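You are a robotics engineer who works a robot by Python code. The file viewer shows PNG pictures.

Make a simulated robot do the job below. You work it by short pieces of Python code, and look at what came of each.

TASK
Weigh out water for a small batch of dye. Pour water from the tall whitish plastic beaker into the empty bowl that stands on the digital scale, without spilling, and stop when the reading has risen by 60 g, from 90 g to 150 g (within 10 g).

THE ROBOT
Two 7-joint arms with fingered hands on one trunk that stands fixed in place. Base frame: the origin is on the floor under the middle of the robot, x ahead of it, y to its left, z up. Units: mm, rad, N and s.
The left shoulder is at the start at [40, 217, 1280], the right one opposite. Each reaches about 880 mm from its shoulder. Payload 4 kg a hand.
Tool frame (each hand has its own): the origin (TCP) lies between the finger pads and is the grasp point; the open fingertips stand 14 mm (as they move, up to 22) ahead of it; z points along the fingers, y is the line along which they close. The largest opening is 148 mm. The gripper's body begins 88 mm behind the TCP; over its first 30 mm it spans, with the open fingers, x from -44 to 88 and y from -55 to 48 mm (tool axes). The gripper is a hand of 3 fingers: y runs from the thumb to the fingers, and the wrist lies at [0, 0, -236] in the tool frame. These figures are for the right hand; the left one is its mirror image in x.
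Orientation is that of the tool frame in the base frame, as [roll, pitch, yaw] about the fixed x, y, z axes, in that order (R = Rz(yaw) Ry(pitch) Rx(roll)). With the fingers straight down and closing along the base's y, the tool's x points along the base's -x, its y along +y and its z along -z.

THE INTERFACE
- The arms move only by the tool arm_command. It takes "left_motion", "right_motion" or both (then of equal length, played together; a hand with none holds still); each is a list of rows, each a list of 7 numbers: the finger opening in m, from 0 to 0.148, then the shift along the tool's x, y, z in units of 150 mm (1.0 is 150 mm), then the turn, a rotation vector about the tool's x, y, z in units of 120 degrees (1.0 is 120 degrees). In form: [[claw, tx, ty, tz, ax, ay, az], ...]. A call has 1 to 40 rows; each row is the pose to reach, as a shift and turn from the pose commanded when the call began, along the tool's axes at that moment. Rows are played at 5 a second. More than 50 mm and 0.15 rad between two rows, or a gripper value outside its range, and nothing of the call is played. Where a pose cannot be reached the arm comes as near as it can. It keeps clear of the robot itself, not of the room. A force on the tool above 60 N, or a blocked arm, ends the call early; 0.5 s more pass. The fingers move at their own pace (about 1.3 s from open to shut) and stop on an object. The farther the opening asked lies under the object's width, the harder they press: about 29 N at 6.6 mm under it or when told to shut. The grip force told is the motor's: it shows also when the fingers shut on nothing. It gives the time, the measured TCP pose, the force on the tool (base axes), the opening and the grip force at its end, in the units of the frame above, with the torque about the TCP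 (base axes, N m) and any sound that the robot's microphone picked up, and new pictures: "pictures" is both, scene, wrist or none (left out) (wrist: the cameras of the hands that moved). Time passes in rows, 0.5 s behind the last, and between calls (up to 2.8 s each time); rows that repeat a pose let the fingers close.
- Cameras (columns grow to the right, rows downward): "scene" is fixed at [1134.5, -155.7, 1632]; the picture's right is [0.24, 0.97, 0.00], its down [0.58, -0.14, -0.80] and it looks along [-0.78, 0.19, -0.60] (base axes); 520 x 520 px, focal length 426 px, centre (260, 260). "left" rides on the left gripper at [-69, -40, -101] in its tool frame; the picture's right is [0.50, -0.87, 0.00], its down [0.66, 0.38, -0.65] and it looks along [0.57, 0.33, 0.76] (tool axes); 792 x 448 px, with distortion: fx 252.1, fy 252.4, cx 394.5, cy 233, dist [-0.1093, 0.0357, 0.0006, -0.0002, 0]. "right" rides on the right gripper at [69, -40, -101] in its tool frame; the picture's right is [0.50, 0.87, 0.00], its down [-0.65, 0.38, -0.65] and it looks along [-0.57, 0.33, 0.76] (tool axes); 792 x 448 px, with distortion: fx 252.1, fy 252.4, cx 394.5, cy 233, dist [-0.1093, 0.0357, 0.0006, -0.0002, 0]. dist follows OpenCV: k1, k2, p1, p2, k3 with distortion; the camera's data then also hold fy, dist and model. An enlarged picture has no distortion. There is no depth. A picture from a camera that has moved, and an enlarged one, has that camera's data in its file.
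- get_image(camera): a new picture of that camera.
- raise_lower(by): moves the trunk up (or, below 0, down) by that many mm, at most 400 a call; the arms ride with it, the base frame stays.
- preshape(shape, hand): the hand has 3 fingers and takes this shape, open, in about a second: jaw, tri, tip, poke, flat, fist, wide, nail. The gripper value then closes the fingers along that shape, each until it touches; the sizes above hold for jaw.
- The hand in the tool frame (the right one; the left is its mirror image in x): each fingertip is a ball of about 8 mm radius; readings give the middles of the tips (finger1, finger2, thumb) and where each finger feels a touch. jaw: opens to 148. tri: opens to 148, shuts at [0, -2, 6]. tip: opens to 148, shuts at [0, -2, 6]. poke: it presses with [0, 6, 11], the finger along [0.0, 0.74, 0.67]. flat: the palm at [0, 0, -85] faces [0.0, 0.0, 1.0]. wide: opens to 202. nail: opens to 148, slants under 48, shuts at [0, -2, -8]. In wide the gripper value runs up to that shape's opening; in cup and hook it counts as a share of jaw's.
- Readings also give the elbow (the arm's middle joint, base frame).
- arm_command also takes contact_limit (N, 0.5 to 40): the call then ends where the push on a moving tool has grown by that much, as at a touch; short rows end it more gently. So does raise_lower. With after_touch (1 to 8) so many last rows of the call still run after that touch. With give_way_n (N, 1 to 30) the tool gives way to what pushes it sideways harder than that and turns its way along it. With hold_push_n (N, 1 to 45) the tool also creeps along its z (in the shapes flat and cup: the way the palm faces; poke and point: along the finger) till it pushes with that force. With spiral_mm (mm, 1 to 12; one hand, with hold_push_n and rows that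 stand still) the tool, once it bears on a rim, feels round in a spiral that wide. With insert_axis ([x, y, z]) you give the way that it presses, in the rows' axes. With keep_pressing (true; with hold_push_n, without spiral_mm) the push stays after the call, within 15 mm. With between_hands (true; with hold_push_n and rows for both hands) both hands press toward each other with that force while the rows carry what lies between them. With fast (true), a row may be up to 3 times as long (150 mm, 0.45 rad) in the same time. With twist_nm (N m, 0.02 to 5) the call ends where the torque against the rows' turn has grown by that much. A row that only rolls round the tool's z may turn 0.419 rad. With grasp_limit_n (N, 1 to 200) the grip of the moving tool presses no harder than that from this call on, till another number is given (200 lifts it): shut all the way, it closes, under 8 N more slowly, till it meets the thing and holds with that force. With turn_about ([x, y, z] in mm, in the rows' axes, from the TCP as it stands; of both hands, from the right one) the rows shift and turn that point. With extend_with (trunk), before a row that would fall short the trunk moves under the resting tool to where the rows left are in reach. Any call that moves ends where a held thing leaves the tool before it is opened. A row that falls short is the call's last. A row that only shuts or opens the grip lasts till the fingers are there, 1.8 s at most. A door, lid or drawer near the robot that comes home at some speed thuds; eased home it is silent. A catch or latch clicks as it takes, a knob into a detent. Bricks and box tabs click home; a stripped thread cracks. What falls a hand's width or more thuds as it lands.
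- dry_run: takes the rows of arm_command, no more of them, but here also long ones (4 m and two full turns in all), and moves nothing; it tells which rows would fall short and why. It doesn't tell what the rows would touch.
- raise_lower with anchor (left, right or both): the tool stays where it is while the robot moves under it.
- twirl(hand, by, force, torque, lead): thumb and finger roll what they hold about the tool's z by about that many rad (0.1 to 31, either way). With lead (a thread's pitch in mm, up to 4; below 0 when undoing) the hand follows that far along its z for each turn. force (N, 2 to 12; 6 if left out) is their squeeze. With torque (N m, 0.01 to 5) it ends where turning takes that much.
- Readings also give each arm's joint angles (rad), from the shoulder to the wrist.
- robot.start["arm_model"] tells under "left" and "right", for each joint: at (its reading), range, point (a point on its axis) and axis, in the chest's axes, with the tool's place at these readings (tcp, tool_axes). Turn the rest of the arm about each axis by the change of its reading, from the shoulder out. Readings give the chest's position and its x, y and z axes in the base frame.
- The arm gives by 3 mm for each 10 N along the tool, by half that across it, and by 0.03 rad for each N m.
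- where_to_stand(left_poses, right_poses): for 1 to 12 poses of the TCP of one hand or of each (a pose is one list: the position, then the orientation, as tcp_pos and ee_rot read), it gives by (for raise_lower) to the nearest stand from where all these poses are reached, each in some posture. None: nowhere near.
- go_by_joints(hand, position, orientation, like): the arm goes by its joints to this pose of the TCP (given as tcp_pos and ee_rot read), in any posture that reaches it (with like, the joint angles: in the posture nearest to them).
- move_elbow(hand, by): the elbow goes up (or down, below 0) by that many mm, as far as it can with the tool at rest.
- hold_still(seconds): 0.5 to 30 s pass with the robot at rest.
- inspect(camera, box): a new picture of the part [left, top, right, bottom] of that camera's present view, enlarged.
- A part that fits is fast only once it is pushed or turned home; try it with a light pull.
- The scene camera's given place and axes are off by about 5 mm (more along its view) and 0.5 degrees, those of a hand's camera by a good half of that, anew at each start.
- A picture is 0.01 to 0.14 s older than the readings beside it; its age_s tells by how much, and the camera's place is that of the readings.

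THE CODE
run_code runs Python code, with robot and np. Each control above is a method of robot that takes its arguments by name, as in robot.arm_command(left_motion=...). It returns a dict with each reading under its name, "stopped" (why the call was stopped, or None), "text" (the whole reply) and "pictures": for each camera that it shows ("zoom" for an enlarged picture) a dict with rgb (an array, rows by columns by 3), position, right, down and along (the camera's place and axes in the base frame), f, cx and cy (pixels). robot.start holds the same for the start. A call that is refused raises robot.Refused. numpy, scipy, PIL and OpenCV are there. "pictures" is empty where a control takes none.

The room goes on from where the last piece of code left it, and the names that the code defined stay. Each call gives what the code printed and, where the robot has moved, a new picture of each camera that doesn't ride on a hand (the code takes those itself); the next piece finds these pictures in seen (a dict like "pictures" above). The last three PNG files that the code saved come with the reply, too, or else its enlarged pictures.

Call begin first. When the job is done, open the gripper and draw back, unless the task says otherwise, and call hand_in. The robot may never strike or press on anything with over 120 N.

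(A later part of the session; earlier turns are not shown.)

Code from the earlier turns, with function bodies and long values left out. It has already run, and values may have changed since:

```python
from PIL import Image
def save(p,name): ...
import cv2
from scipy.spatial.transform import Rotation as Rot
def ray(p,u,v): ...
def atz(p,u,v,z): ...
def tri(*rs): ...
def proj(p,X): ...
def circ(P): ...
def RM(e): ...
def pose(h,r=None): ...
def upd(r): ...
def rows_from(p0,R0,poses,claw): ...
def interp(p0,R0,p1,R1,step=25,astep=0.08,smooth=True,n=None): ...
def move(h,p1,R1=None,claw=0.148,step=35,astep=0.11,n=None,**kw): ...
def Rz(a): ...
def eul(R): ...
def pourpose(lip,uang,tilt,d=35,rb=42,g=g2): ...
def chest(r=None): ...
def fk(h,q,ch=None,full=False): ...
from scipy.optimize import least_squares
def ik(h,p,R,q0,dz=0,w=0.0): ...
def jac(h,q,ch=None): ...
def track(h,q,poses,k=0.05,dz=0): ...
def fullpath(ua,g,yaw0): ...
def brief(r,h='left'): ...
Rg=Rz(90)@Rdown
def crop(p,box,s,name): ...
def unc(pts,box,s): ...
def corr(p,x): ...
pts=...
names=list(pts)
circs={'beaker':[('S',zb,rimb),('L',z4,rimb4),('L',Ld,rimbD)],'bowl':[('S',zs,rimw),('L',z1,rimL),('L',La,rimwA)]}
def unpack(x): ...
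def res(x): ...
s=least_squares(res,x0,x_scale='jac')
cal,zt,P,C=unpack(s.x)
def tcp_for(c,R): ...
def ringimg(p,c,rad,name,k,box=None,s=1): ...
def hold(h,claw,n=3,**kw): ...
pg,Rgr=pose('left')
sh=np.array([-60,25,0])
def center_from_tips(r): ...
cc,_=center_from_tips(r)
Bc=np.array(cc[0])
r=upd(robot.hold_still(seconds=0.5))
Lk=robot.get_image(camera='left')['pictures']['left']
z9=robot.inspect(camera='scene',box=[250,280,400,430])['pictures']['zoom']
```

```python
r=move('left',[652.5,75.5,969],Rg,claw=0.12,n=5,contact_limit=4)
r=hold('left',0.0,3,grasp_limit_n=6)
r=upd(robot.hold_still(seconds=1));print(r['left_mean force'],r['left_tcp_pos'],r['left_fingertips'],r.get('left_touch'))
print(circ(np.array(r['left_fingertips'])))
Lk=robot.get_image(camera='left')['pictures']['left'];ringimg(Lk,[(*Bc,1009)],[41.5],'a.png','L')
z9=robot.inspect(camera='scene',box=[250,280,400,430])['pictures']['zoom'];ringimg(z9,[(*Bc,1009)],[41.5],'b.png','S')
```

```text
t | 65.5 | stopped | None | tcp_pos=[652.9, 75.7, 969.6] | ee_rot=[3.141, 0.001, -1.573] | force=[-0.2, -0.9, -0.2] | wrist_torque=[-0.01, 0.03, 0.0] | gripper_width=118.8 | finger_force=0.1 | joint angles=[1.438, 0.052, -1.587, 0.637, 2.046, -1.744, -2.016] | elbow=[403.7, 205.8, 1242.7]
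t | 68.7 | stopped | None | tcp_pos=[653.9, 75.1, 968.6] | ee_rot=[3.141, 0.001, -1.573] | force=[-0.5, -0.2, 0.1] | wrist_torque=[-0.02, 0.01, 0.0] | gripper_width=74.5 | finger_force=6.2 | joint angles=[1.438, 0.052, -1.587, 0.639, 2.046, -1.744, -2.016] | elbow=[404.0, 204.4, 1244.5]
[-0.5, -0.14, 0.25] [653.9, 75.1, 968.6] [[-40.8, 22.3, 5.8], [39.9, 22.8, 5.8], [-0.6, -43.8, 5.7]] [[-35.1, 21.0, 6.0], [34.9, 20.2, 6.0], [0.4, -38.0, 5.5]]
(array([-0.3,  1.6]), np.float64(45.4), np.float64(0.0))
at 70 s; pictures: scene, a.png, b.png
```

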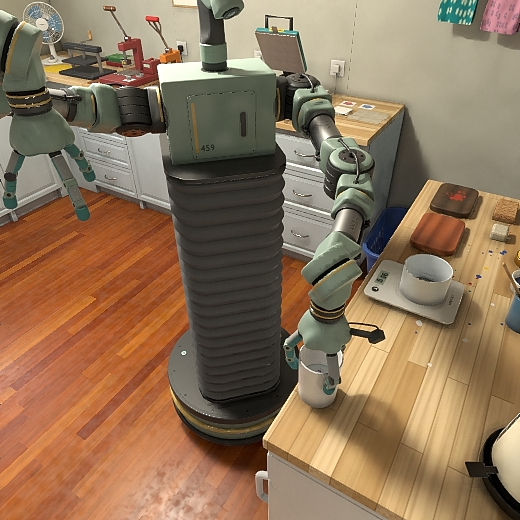

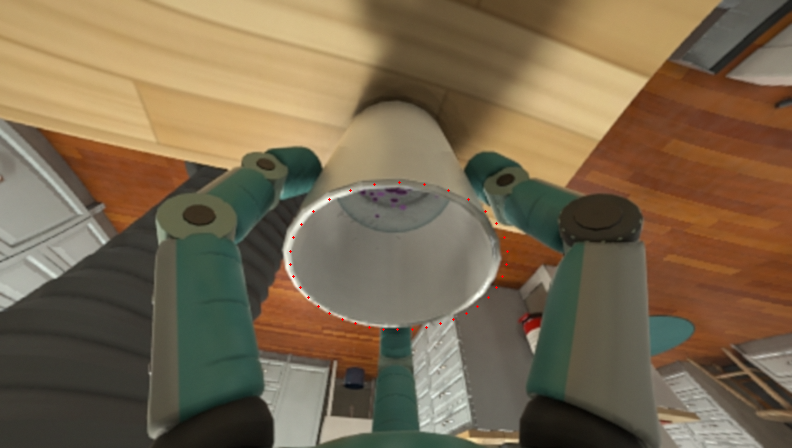

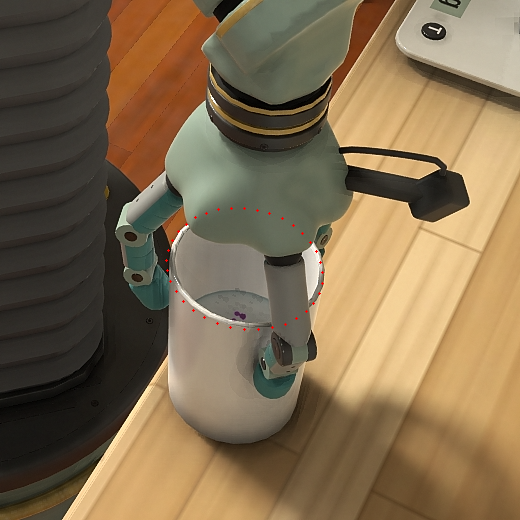

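```python
r=hold('left',0.0,2,grasp_limit_n=12)
pgrasp,Rgrasp=pose('left')
r=move('left',[650,78,1115],Rg,claw=0.0,n=14)
r=upd(robot.hold_still(seconds=1));print(r['left_mean force'],r['left_tcp_pos'],r['left_fingertips'],r.get('left_touch'))
Lk=robot.get_image(camera='left')['pictures']['left'];save(Lk,'a.png')
LIP=np.array([0,42.5,-40.])
def ppose(lip,tilt):
    R=Rot.from_euler('y',-tilt,degrees=True).as_matrix()@Rg
    return np.array(lip,float)-R@LIP,R
p0,R0=pose('left')
ps=[ppose([460,429,z],t) for z,t in((1155,0),(1130,20),(1090,40),(1045,55),(1030,62),(1025,70),(1025,80))]
print(ps[3]);print(robot.dry_run(left_motion=rows_from(p0,R0,ps,0.0))['text'])
zz=np.linspace(0,103,207)[:,None];rr=34.8+(39-34.8)*zz/103
def V(t):
    x=np.clip((39-(103-zz)/np.tan(np.radians(t)))/rr,-1,1)
    return float((rr**2*(np.arccos(x)-x*np.sqrt(1-x*x))).sum()*103/206/1000)
print([(t,round(V(t))) for t in range(50,82,2)])
```

```text
t | 70.3 | stopped | None | tcp_pos=[654.0, 75.2, 968.3] | ee_rot=[3.139, 0.001, -1.573] | force=[-0.4, -0.3, 0.2] | wrist_torque=[-0.04, -0.04, -0.01] | gripper_width=73.7 | finger_force=12.2 | joint angles=[1.438, 0.052, -1.587, 0.639, 2.046, -1.744, -2.016] | elbow=[401.4, 205.7, 1243.5]
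t | 73.8 | stopped | None | tcp_pos=[648.0, 78.7, 1117.1] | ee_rot=[-3.136, 0.001, -1.566] | force=[-0.4, 0.6, -2.0] | wrist_torque=[0.0, -0.01, 0.02] | gripper_width=73.7 | finger_force=11.9 | joint angles=[1.698, 0.11, -1.597, 0.771, 2.334, -2.019, -1.801] | elbow=[400.9, 229.1, 1329.3]
[0.08, 0.14, -2.28] [648.0, 78.8, 1117.0] [[-40.7, 22.3, 5.9], [40.4, 22.2, 6.8], [-0.6, -43.8, 5.7]] [[-35.2, 21.1, 4.9], [35.8, 19.3, 5.7], [-0.1, -37.8, 5.1]]
(array([ 517.143,  429.   , 1056.871]), array([[-0.   , -0.574,  0.819],
       [-1.   ,  0.   ,  0.   ],
       [-0.   , -0.819, -0.574]]))
every row is in reach
left fingertips at the last pose, as now bent (base frame): [[511.0, 469.0, 1037.0], [510.0, 389.0, 1037.0], [522.0, 429.0, 1102.0]]
[(50, 235), (52, 221), (54, 206), (56, 189), (58, 173), (60, 156), (62, 140), (64, 124), (66, 109), (68, 94), (70, 80), (72, 67), (74, 55), (76, 44), (78, 33), (80, 23)]
at 75 s; pictures: scene, a.png
```

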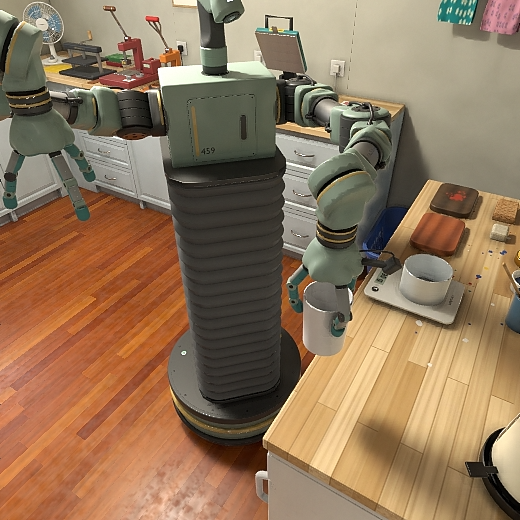

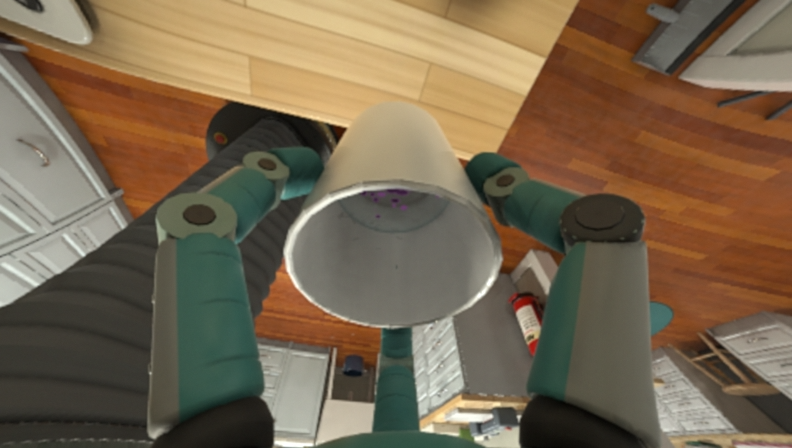

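```python
p,R=ppose([460,425,1160],0)
r=move('left',p,R,claw=0.0,n=32)
r=upd(robot.hold_still(seconds=1))
BW=np.array([445.2,428.8,993])
Lk=robot.get_image(camera='left')['pictures']['left'];ringimg(Lk,[BW],[56.2],'a.png','L')
z9=robot.inspect(camera='scene',box=[350,170,520,340])['pictures']['zoom'];ringimg(z9,[BW],[56.2],'b.png','S')
```

```text
t | 82.3 | stopped | None | tcp_pos=[504.5, 423.6, 1120.3] | ee_rot=[3.139, 0.003, -1.573] | force=[-0.1, 0.8, -2.3] | wrist_torque=[0.0, 0.0, 0.03] | gripper_width=74.0 | finger_force=11.9 | joint angles=[1.724, 1.065, -1.56, 1.529, 2.37, -2.129, -1.941] | elbow=[239.5, 520.6, 1316.1]
at 83 s; pictures: scene, a.png, b.png
```

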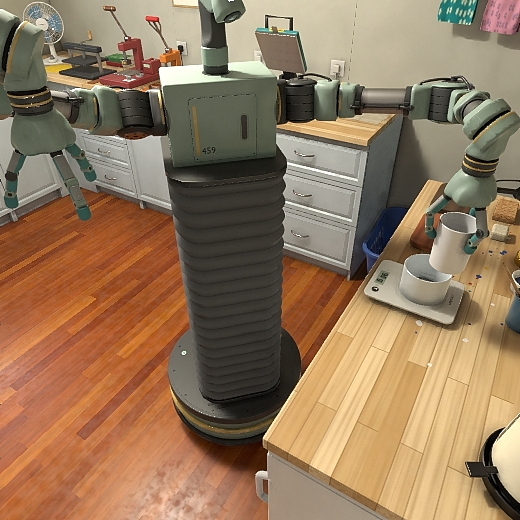

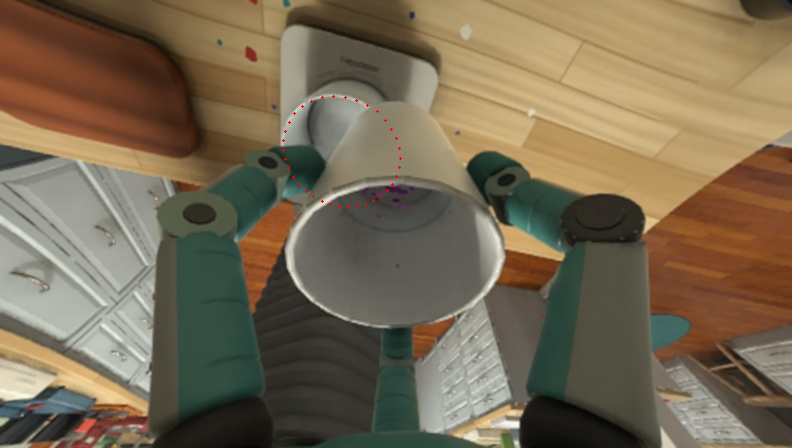

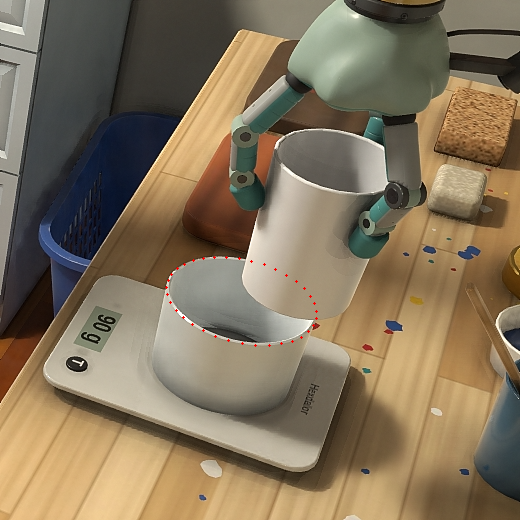

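```python
a=np.array([.5,0,.866]);b=np.array([.866,0,-.5]);Rm=np.stack([a,b,[0,1,0]],1)
Rm=Rot.from_euler('x',12,degrees=True).as_matrix()@Rot.from_matrix(Rm).as_matrix()
p0,R0=pose('right');pm=np.array([430,-20,1070.])
ps=interp(p0,R0,pm,Rm,n=12,smooth=False)
d=robot.dry_run(right_motion=rows_from(p0,R0,ps,0.148));print(d['text'])
if 'every row is in reach' in d['text']:
    r=move('right',pm,Rm,claw=0.148)
else:
    r=upd(robot.go_by_joints(hand='right',position=pm.tolist(),orientation=eul(Rm)));brief(r,'right')
r=upd(robot.hold_still(seconds=0.5));brief(r)
Rk=robot.get_image(camera='right')['pictures']['right'];save(Rk,'a.png')
print(proj(Rk,[BW,[460,429,1030]]))
```

```text
every row is in reach
right fingertips at the last pose, as now bent (base frame): [[500.0, -23.0, 1113.0], [429.0, 3.0, 993.0], [358.0, -23.0, 1113.0]]
t | 91.5 | stopped | None | tcp_pos=[427.8, -20.8, 1072.2] | ee_rot=[-1.17, -1.012, -0.344] | force=[-0.6, 0.4, 0.0] | wrist_torque=[-0.04, 0.02, 0.02] | gripper_width=147.7 | finger_force=0.0 | joint angles=[0.864, 0.796, -1.398, 1.745, -0.15, 0.869, 2.794] | elbow=[255.7, -454.9, 1110.0]
t | 92.0 | stopped | None | tcp_pos=[503.5, 425.7, 1120.2] | ee_rot=[3.139, 0.001, -1.573] | force=[-0.2, -0.1, -2.0] | wrist_torque=[-0.01, -0.02, 0.0] | gripper_width=74.1 | finger_force=12.2 | joint angles=[1.724, 1.066, -1.56, 1.531, 2.37, -2.129, -1.939] | elbow=[240.0, 522.5, 1314.9]
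[[403.01  164.298]
 [410.044 147.5  ]]
at 92 s; pictures: scene, a.png
```

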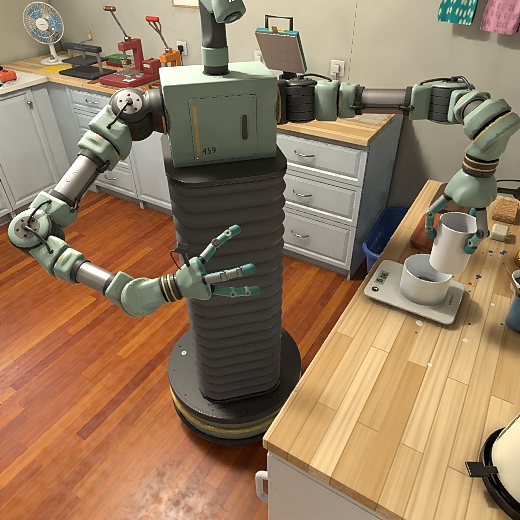

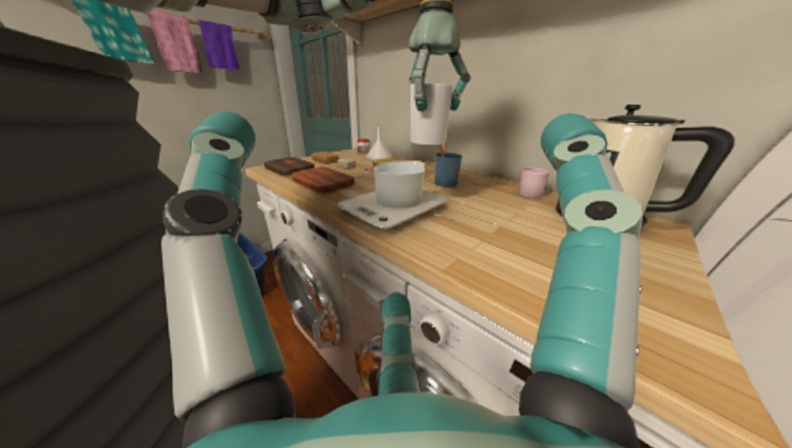

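```python
def state(r=None):
    p,R=pose('left',r);return (p+R@LIP).round(1),round(float(np.degrees(np.arccos(-R[2,2]))),2)
def look(tag=''):
    zr=robot.inspect(camera='right',box=[300,90,512,230])['pictures']['zoom'];save(zr,'a.png')
    zs_=robot.inspect(camera='scene',box=[355,195,495,335])['pictures']['zoom']
    zd=robot.inspect(camera='scene',box=[364,260,400,296])['pictures']['zoom']
    dd=np.array(Image.fromarray(zd['rgb']).rotate(108,Image.BICUBIC).resize((300,300)))
    im=np.zeros((520,820,3),np.uint8);im[:,:520]=zs_['rgb'];im[:300,520:]=dd
    Image.fromarray(im).save('b.png')
    Lk=robot.get_image(camera='left')['pictures']['left'];save(Lk,'c.png')
    return zr,zs_,Lk
def tiltmove(lip1,t1,n,**kw):
    lip0,t0=state();p0,R0=pose('left');ps=[]
    for i in range(1,n+1):
        s=i/n;s=3*s*s-2*s**3
        ps.append(ppose(lip0+(np.array(lip1)-lip0)*s,t0+(t1-t0)*s))
    r=upd(robot.arm_command(left_motion=rows_from(p0,R0,ps,0.0),**kw));brief(r);print(state());return r
r=tiltmove([460,429,1095],45,36)
r=upd(robot.hold_still(seconds=1));print(state(),r['left_mean force'],r['left_fingertips'])
o=look()
```

```text
t | 99.8 | stopped | None | tcp_pos=[518.7, 428.9, 1096.6] | ee_rot=[-2.358, -0.004, -1.573] | force=[0.2, -0.4, -2.5] | wrist_torque=[0.0, 0.07, 0.0] | gripper_width=73.8 | finger_force=11.7 | joint angles=[1.321, 1.456, -1.365, 2.122, 1.271, -1.126, -1.986] | elbow=[110.4, 578.2, 1273.5]
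(array([ 460.4,  429. , 1094.9]), 44.9)
(array([ 460.1,  429.1, 1094.7]), 44.84) [0.2, 0.1, -2.01] [[-40.8, 21.8, 5.3], [40.7, 21.2, 5.4], [0.4, -43.1, 5.6]]
at 101 s; pictures: scene, a.png, b.png, c.png
```

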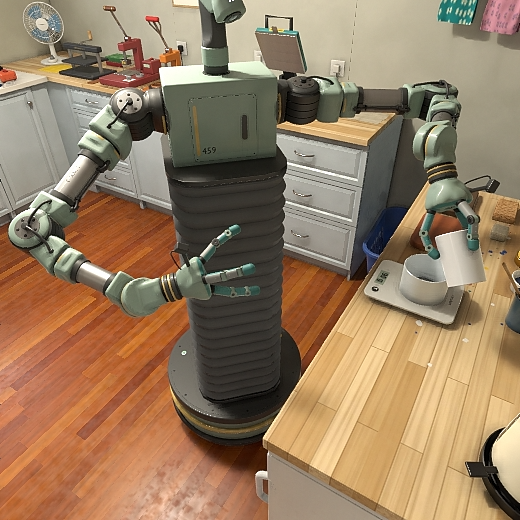

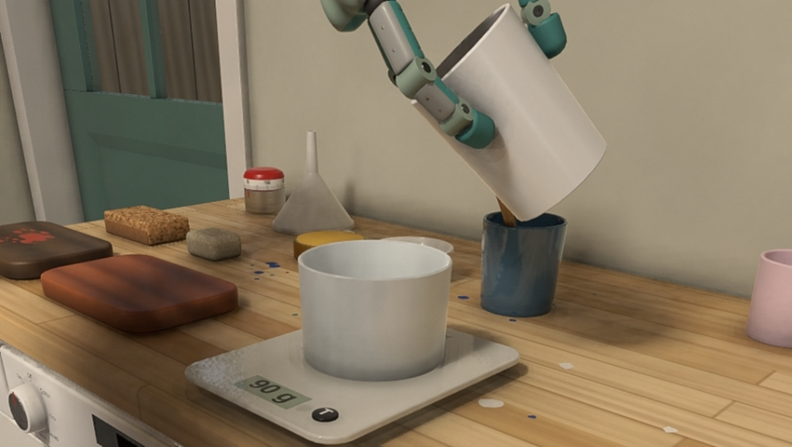

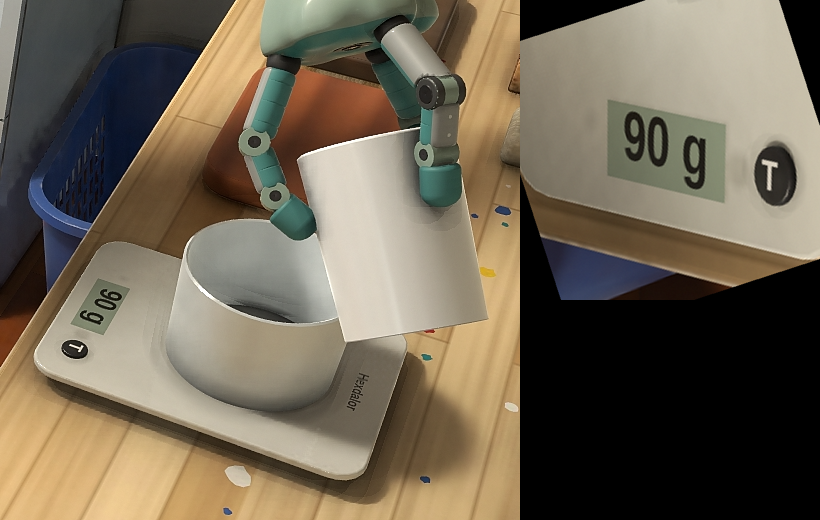

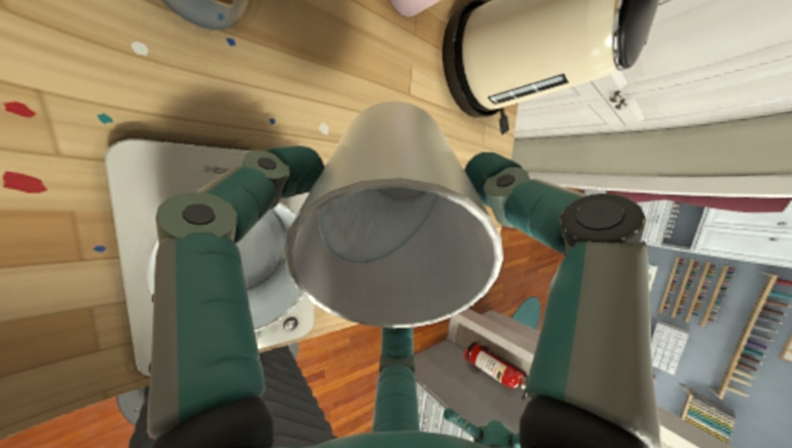

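```python
zr=o[0]
def beakerpts(r=None):
    p,R=pose('left',r);a=np.linspace(0,2*np.pi,24,endpoint=False)
    top=np.stack([41.5*np.cos(a),1+41.5*np.sin(a),-40+0*a],1);bt=np.stack([37.7*np.cos(a),1+37.7*np.sin(a),66+0*a],1)
    return p+np.r_[top,bt]@R.T
def ov(z,name,k=None):
    im=z['rgb'].copy();a=np.linspace(0,2*np.pi,24,endpoint=False)
    P=np.r_[beakerpts(),BW+np.stack([56.2*np.cos(a),56.2*np.sin(a),0*a],1)]
    for u,v in proj(corr(z,cal[k]) if k else z,P): cv2.circle(im,(int(round(u)),int(round(v))),1,(255,0,0),-1)
    Image.fromarray(im).save(name)
ov(zr,'d.png');ov(o[1],'e.png','S')
```

```text
at 101 s; pictures: d.png, e.png
```

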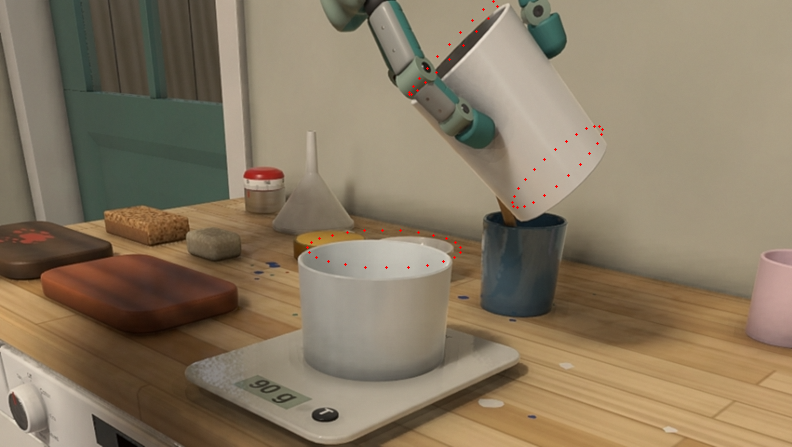

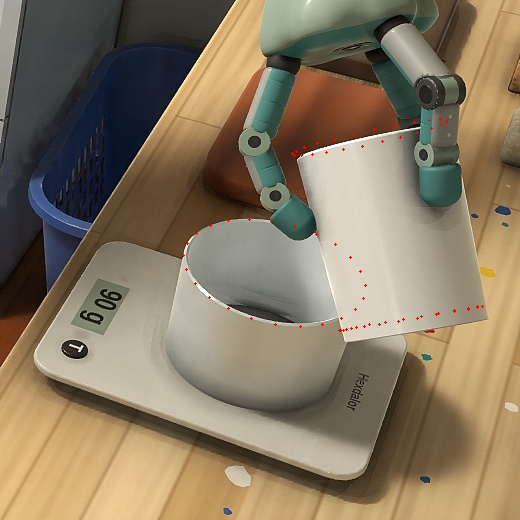

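```python
zr2=robot.inspect(camera='right',box=[335,95,485,235])['pictures']['zoom'];save(zr2,'a.png')
zl2=robot.inspect(camera='left',box=[80,110,400,380])['pictures']['zoom'];save(zl2,'b.png')
print({k:v for k,v in zr2.items() if k!='rgb'},zr2['rgb'].shape)
```

```text
{'position': array([ 426.4, -135.7, 1130. ]), 'right': array([1.   , 0.001, 0.001]), 'down': array([ 0.001, -0.485, -0.875]), 'along': array([-0.   ,  0.875, -0.485]), 'f': 770.3, 'cx': 345.4, 'cy': 440.8, 'age_s': 0.034} (447, 792, 3)
at 101 s; pictures: a.png, b.png
```

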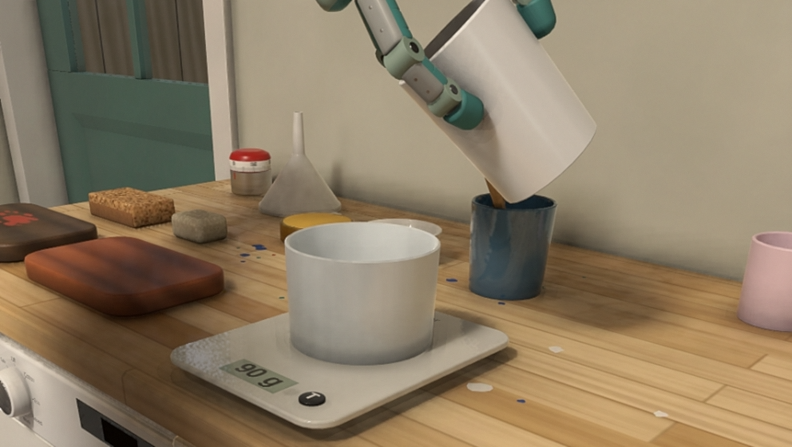

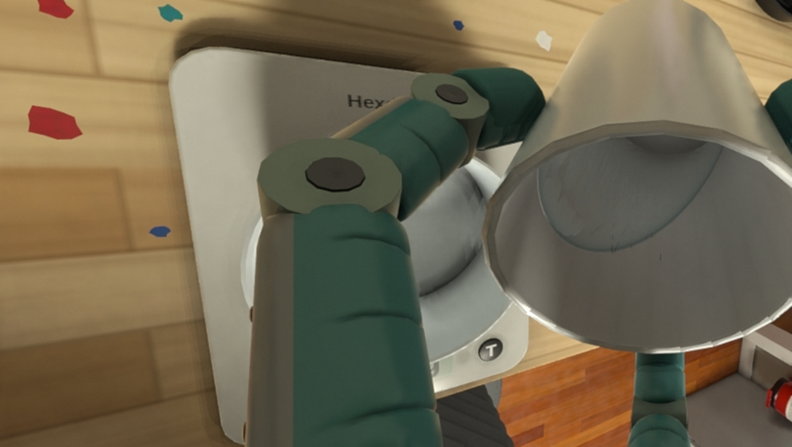

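```python
pts['white']+=[('R',zr2,(479,387))]
pts['white3']+=[('R',zr2,(556,349)),('L',zl2,(543,40))]
pts['blue']+=[('L',zl2,(458,25)),('R',zr2,(513,320.5))] if False else [('L',zl2,(458,25))]
pts['red']+=[('L',zl2,(56,6))]
pts['T']+=[('R',zr2,(312,398)),('L',zl2,(490,349))]
circs['bowl']+=[('R',zr2,[(284,241),(440,241),(362,222),(320,226),(405,226),(362,263),(320,259),(405,259)]),('L',zl2,[(241,270),(246,240),(244,295),(440,360),(480,336),(510,305)])]
def unpack(x): return {'S':x[:6],'L':x[6:12],'R':x[-6:]},x[12],x[13:13+3*len(names)].reshape(-1,3),x[13+3*len(names):-6].reshape(-1,4)
def res(x):
    c,zt,P,C=unpack(x);out=[x[:3]/5,x[3:6]/.009,x[6:9]/3,x[9:12]/.005,x[-6:-3]/4,x[-3:]/.009]
    for n,X in zip(names,P):
        for k,p,uv in pts[n]:
            o,d=ray(corr(p,c[k]),*uv);out.append(np.cross(X-o,d)/1.5)
        if n not in('T','stick'): out.append([(X[2]-zt)/0.5])
    for n,cc in zip(circs,C):
        for k,p,uvs in circs[n]:
            pc=corr(p,c[k]);out.append([(np.linalg.norm(atz(pc,u,v,cc[2])[:2]-cc[:2])-cc[3])/(5 if k=='R' else 2.5) for u,v in uvs])
    return np.concatenate(out)
s2=least_squares(res,np.r_[s.x,np.zeros(6)],x_scale='jac');cal,zt,P,C=unpack(s2.x)
print(cal,zt,dict(zip(names,P.round(1))),C,s2.cost)
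BW=C[1,:3]
ov(zr2,'a.png','R');ov(o[1],'b.png','S');ov(zl2,'c.png','L')
```

```text
{'S': array([ 0.312,  1.612, -0.274, -0.006, -0.006,  0.004]), 'L': array([ 0.484, -0.007,  5.534, -0.002, -0.001, -0.   ]), 'R': array([ 1.822, -1.086,  0.381,  0.002,  0.004, -0.003])} 894.5149794436534 {'white': array([528.3, 376.3, 894.5]), 'blue': array([559.7, 489.9, 894.5]), 'blue3': array([411.4, 622. , 894.6]), 'red': array([431.3, 581.8, 894.6]), 'white3': array([601.9, 450.3, 894.4]), 'T': array([408.6, 317.1, 912.8]), 'stick': array([ 535.8,  542.1, 1047.8])} [[ 649.626   70.227 1004.399   41.583]
 [ 442.481  429.123  986.714   56.518]] 11.3810223795367
at 101 s; pictures: a.png, b.png, c.png
```

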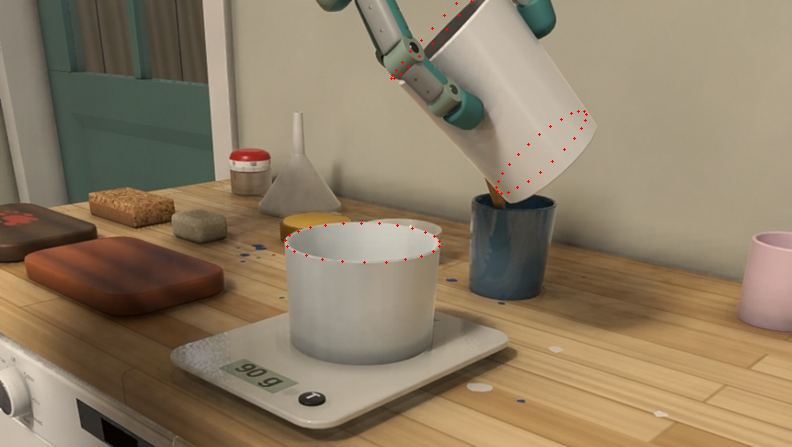

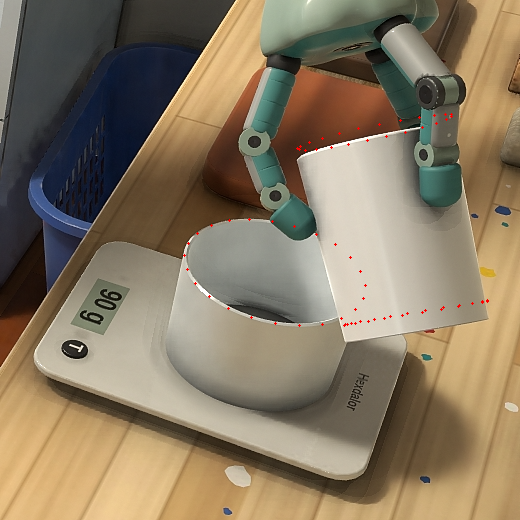

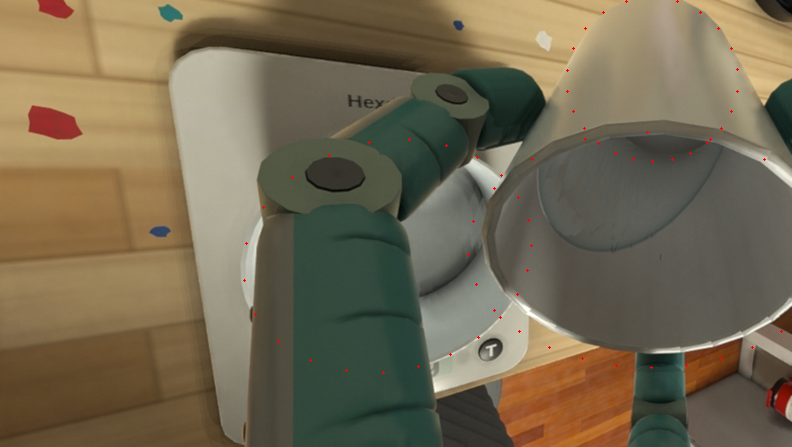

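```python
LIP=np.array([0,42.5,-34.5])
def beakerpts(r=None):
    p,R=pose('left',r);a=np.linspace(0,2*np.pi,24,endpoint=False)
    top=np.stack([41.5*np.cos(a),1+41.5*np.sin(a),-34.5+0*a],1);bt=np.stack([37.7*np.cos(a),1+37.7*np.sin(a),75+0*a],1)
    return p+np.r_[top,bt]@R.T
r=tiltmove([453,429,1037],54,24,contact_limit=4)
r=upd(robot.hold_still(seconds=1));print(state(),r['left_mean force'],r['left_fingertips'])
o=look()
```

```text
t | 105.8 | stopped | None | tcp_pos=[507.2, 429.3, 1050.9] | ee_rot=[-2.2, -0.004, -1.571] | force=[0.0, -0.2, -1.3] | wrist_torque=[-0.02, 0.08, 0.01] | gripper_width=73.8 | finger_force=12.3 | joint angles=[1.121, 1.51, -1.442, 2.192, 0.686, -0.857, -1.707] | elbow=[89.0, 578.9, 1263.7]
(array([ 454.3,  429.3, 1036.8]), 53.95)
(array([ 454.2,  429.3, 1036.5]), 53.95) [0.24, 0.03, -2.21] [[-40.8, 21.8, 5.3], [40.7, 21.2, 5.4], [0.4, -43.1, 5.6]]
at 107 s; pictures: scene, a.png, b.png, c.png
```

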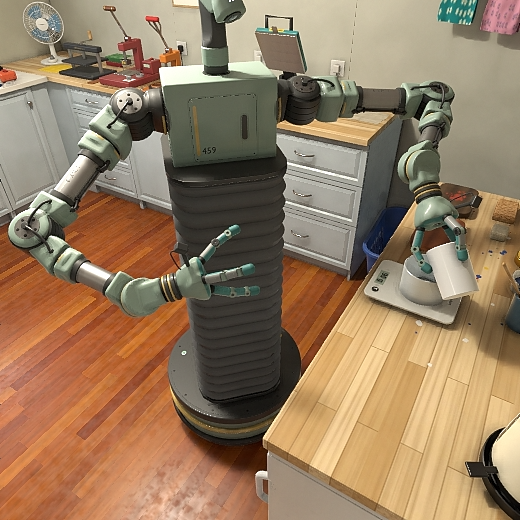

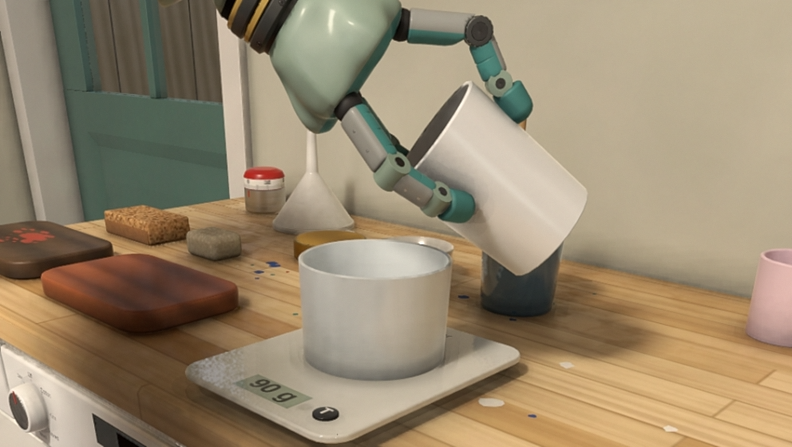

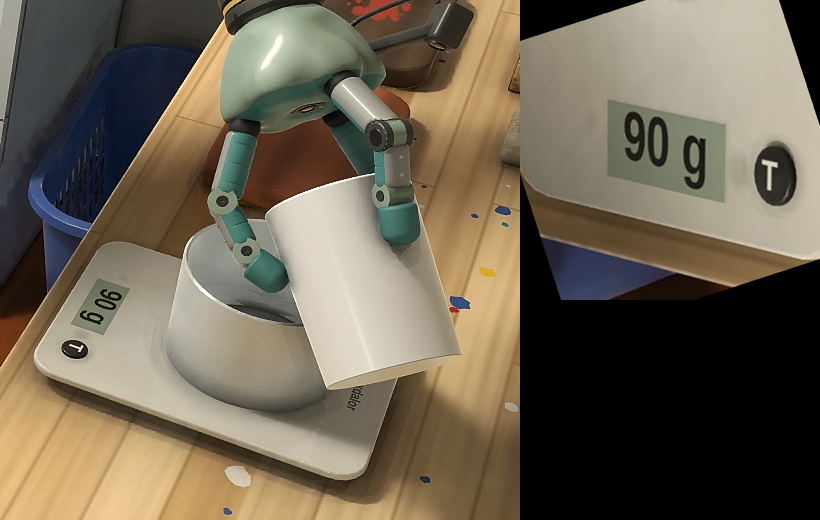

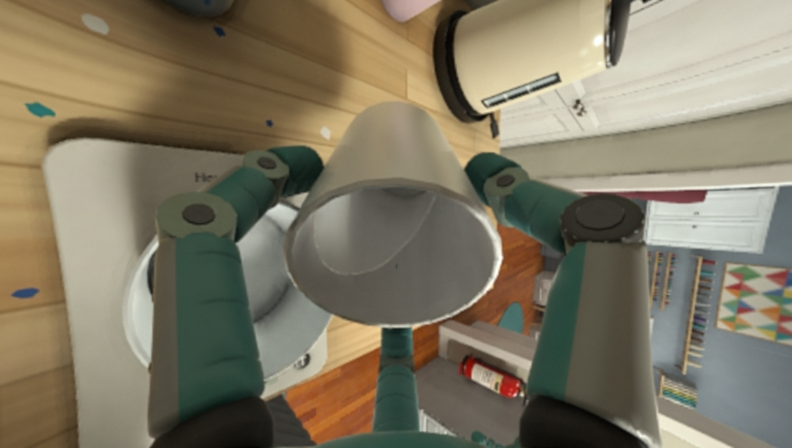

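```python
r=tiltmove([453,429,1028],59,14)
r=upd(robot.hold_still(seconds=1));print(state(),r['left_mean force'],r['left_fingertips'])
def look():
    zr=robot.inspect(camera='right',box=[340,115,482,215])['pictures']['zoom'];save(zr,'a.png')
    zl=robot.inspect(camera='left',box=[190,170,470,350])['pictures']['zoom'];save(zl,'c.png')
    zs_=robot.inspect(camera='scene',box=[355,205,495,345])['pictures']['zoom']
    zd=robot.inspect(camera='scene',box=[364,260,400,296])['pictures']['zoom']
    dd=np.array(Image.fromarray(zd['rgb']).rotate(108,Image.BICUBIC).resize((300,300)))
    im=np.zeros((520,820,3),np.uint8);im[:,:520]=zs_['rgb'];im[:300,520:]=dd
    Image.fromarray(im).save('b.png')
    return zr,zs_,zl
o=look()
```

```text
t | 110.1 | stopped | None | tcp_pos=[504.1, 428.7, 1047.4] | ee_rot=[-2.11, 0.0, -1.573] | force=[0.5, 0.2, -2.1] | wrist_torque=[0.02, 0.07, -0.01] | gripper_width=73.2 | finger_force=11.7 | joint angles=[1.049, 1.524, -1.461, 2.206, 0.405, -0.806, -1.517] | elbow=[84.9, 580.3, 1265.3]
(array([ 452.7,  428.8, 1028.6]), 59.11)
(array([ 452.7,  428.9, 1028.6]), 59.11) [-0.08, -0.23, -1.99] [[-40.8, 21.8, 5.3], [40.7, 21.2, 5.4], [-1.1, -43.5, 6.0]]
at 112 s; pictures: scene, a.png, c.png, b.png
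```

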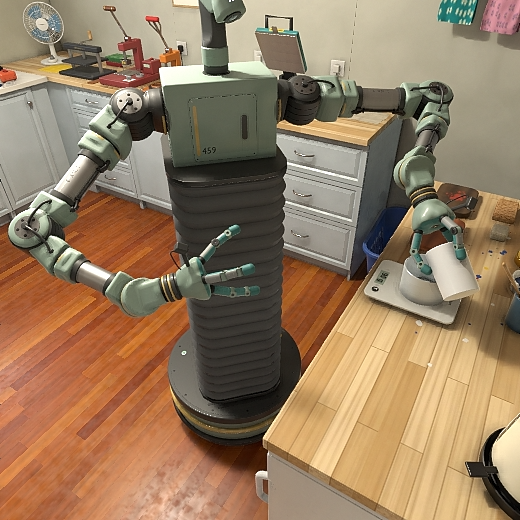

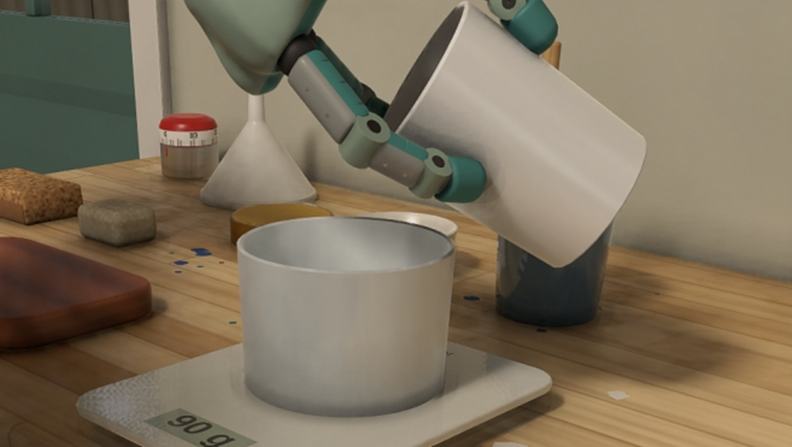

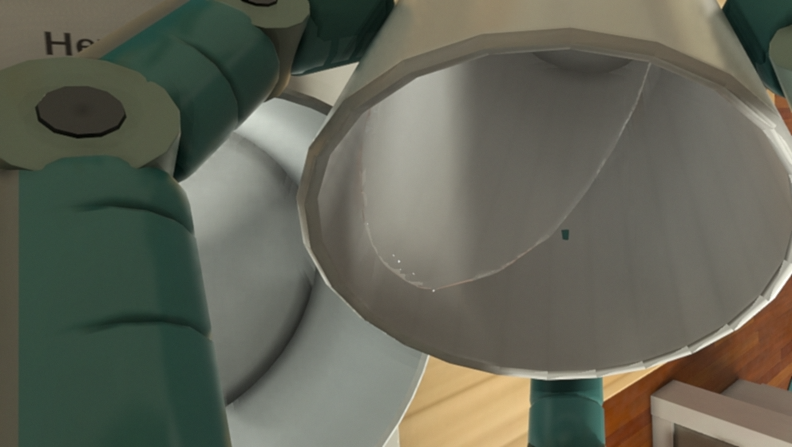

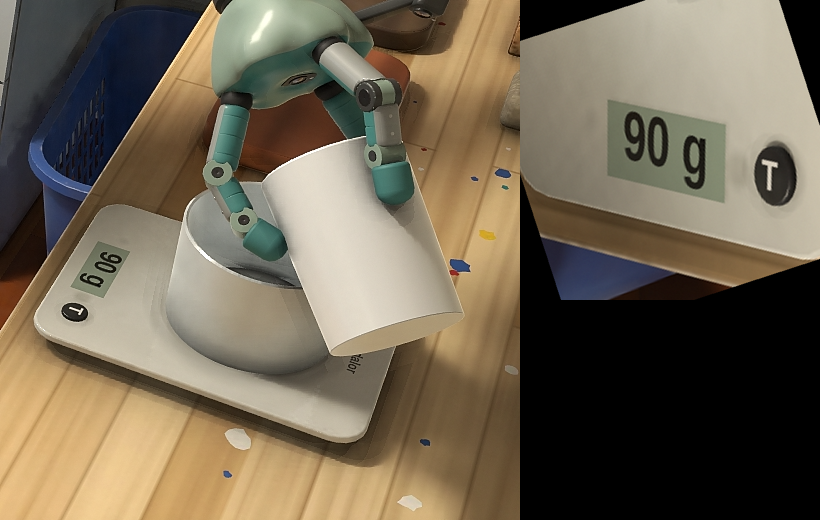

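```python
r=tiltmove([449,429,1024],63,12)
r=upd(robot.hold_still(seconds=1));print(state(),r['left_mean force'],r['left_fingertips'])
o=look()
```

```text
t | 114.3 | stopped | None | tcp_pos=[499.1, 428.7, 1046.1] | ee_rot=[-2.045, 0.006, -1.571] | force=[-0.2, 0.0, -2.0] | wrist_torque=[0.02, 0.05, -0.03] | gripper_width=73.7 | finger_force=12.1 | joint angles=[0.997, 1.534, -1.477, 2.222, 0.19, -0.803, -1.356] | elbow=[77.0, 580.9, 1264.2]
(array([ 449. ,  428.8, 1024. ]), 62.83)
(array([ 449. ,  428.8, 1023.9]), 62.83) [-0.19, -0.23, -1.93] [[-41.1, 22.1, 5.6], [40.7, 21.2, 5.4], [-1.1, -43.5, 6.0]]
at 118 s; pictures: scene, a.png, c.png, b.png
```

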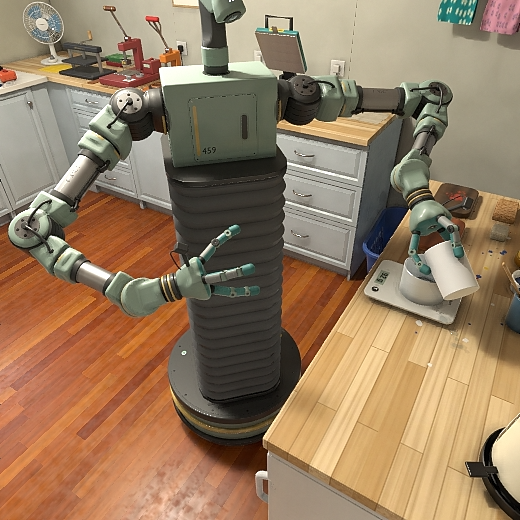

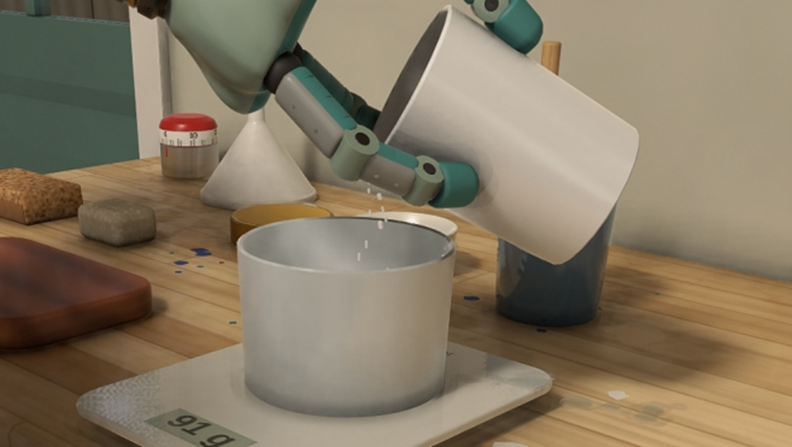

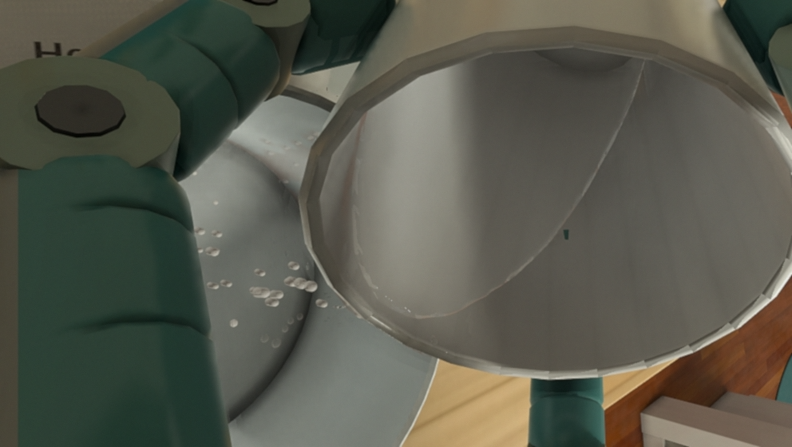

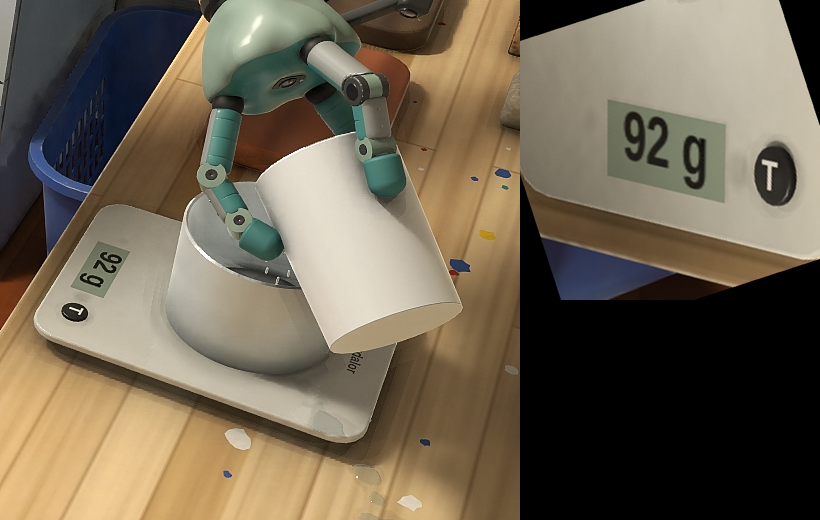

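```python
r=tiltmove([450,429,1034],55,3)
r=upd(robot.hold_still(seconds=2));print(state(),r['left_mean force'],r['left_fingertips'])
o=look()
zw=robot.inspect(camera='scene',box=[415,295,495,375])['pictures']['zoom'];save(zw,'c.png')
```

```text
t | 121.9 | stopped | None | tcp_pos=[503.0, 429.0, 1048.2] | ee_rot=[-2.174, 0.0, -1.568] | force=[1.3, -0.1, -1.9] | wrist_torque=[0.0, 0.03, 0.0] | gripper_width=73.4 | finger_force=12.2 | joint angles=[1.08, 1.518, -1.435, 2.203, 0.597, -0.841, -1.646] | elbow=[85.0, 580.8, 1266.3]
(array([ 450.5,  428.9, 1032.8]), 55.44)
(array([ 450.5,  428.8, 1032.9]), 55.44) [-0.01, -0.12, -2.1] [[-40.6, 23.0, 5.7], [40.7, 21.2, 5.4], [-1.1, -43.5, 6.0]]
at 125 s; pictures: scene, a.png, b.png, c.png
```

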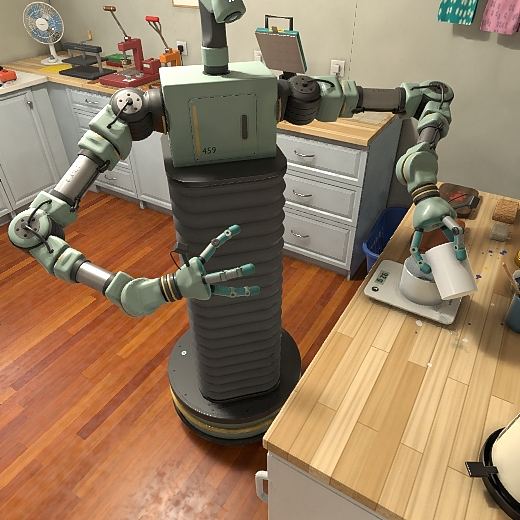

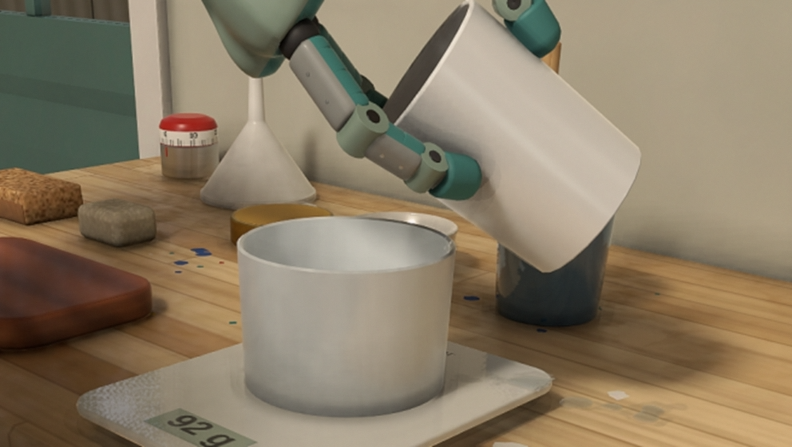

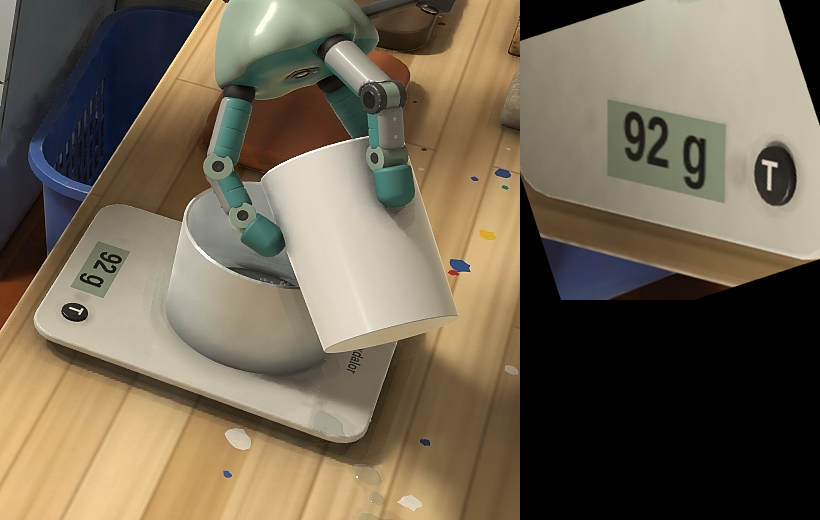

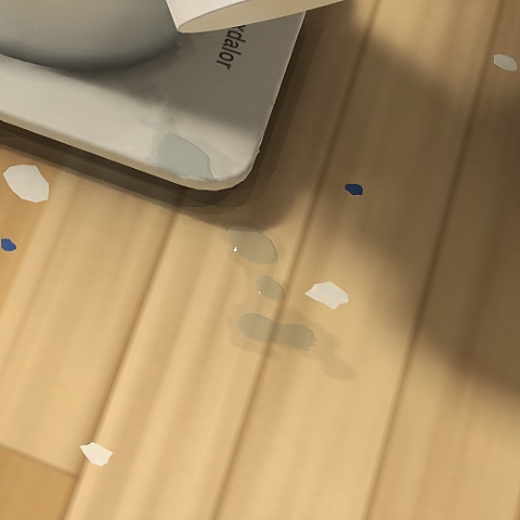

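```python
for u,v in [(185,155),(251,245),(270,287),(255,328),(297,337),(338,368)]:
    print(atz(corr(zw,cal['S']),u,v,912 if v<200 else 895).round())
print(np.linalg.norm(atz(zw,228,237,895)-atz(zw,276,253,895)))
za=robot.inspect(camera='left',box=[230,210,400,330])['pictures']['zoom'];save(za,'a.png')
zb_=robot.inspect(camera='left',box=[250,60,420,170])['pictures']['zoom'];save(zb_,'b.png')
zc=robot.inspect(camera='scene',box=[415,290,485,360])['pictures']['zoom'];save(zc,'c.png')
print(robot.hold_still(seconds=0.5)['t'])
```

```text
[544. 426. 912.]
[576. 437. 895.]
[595. 432. 895.]
[611. 416. 895.]
[618. 427. 895.]
[633. 433. 895.]
16.465246578028047
125.5
at 125 s; pictures: scene, a.png, b.png, c.png
```

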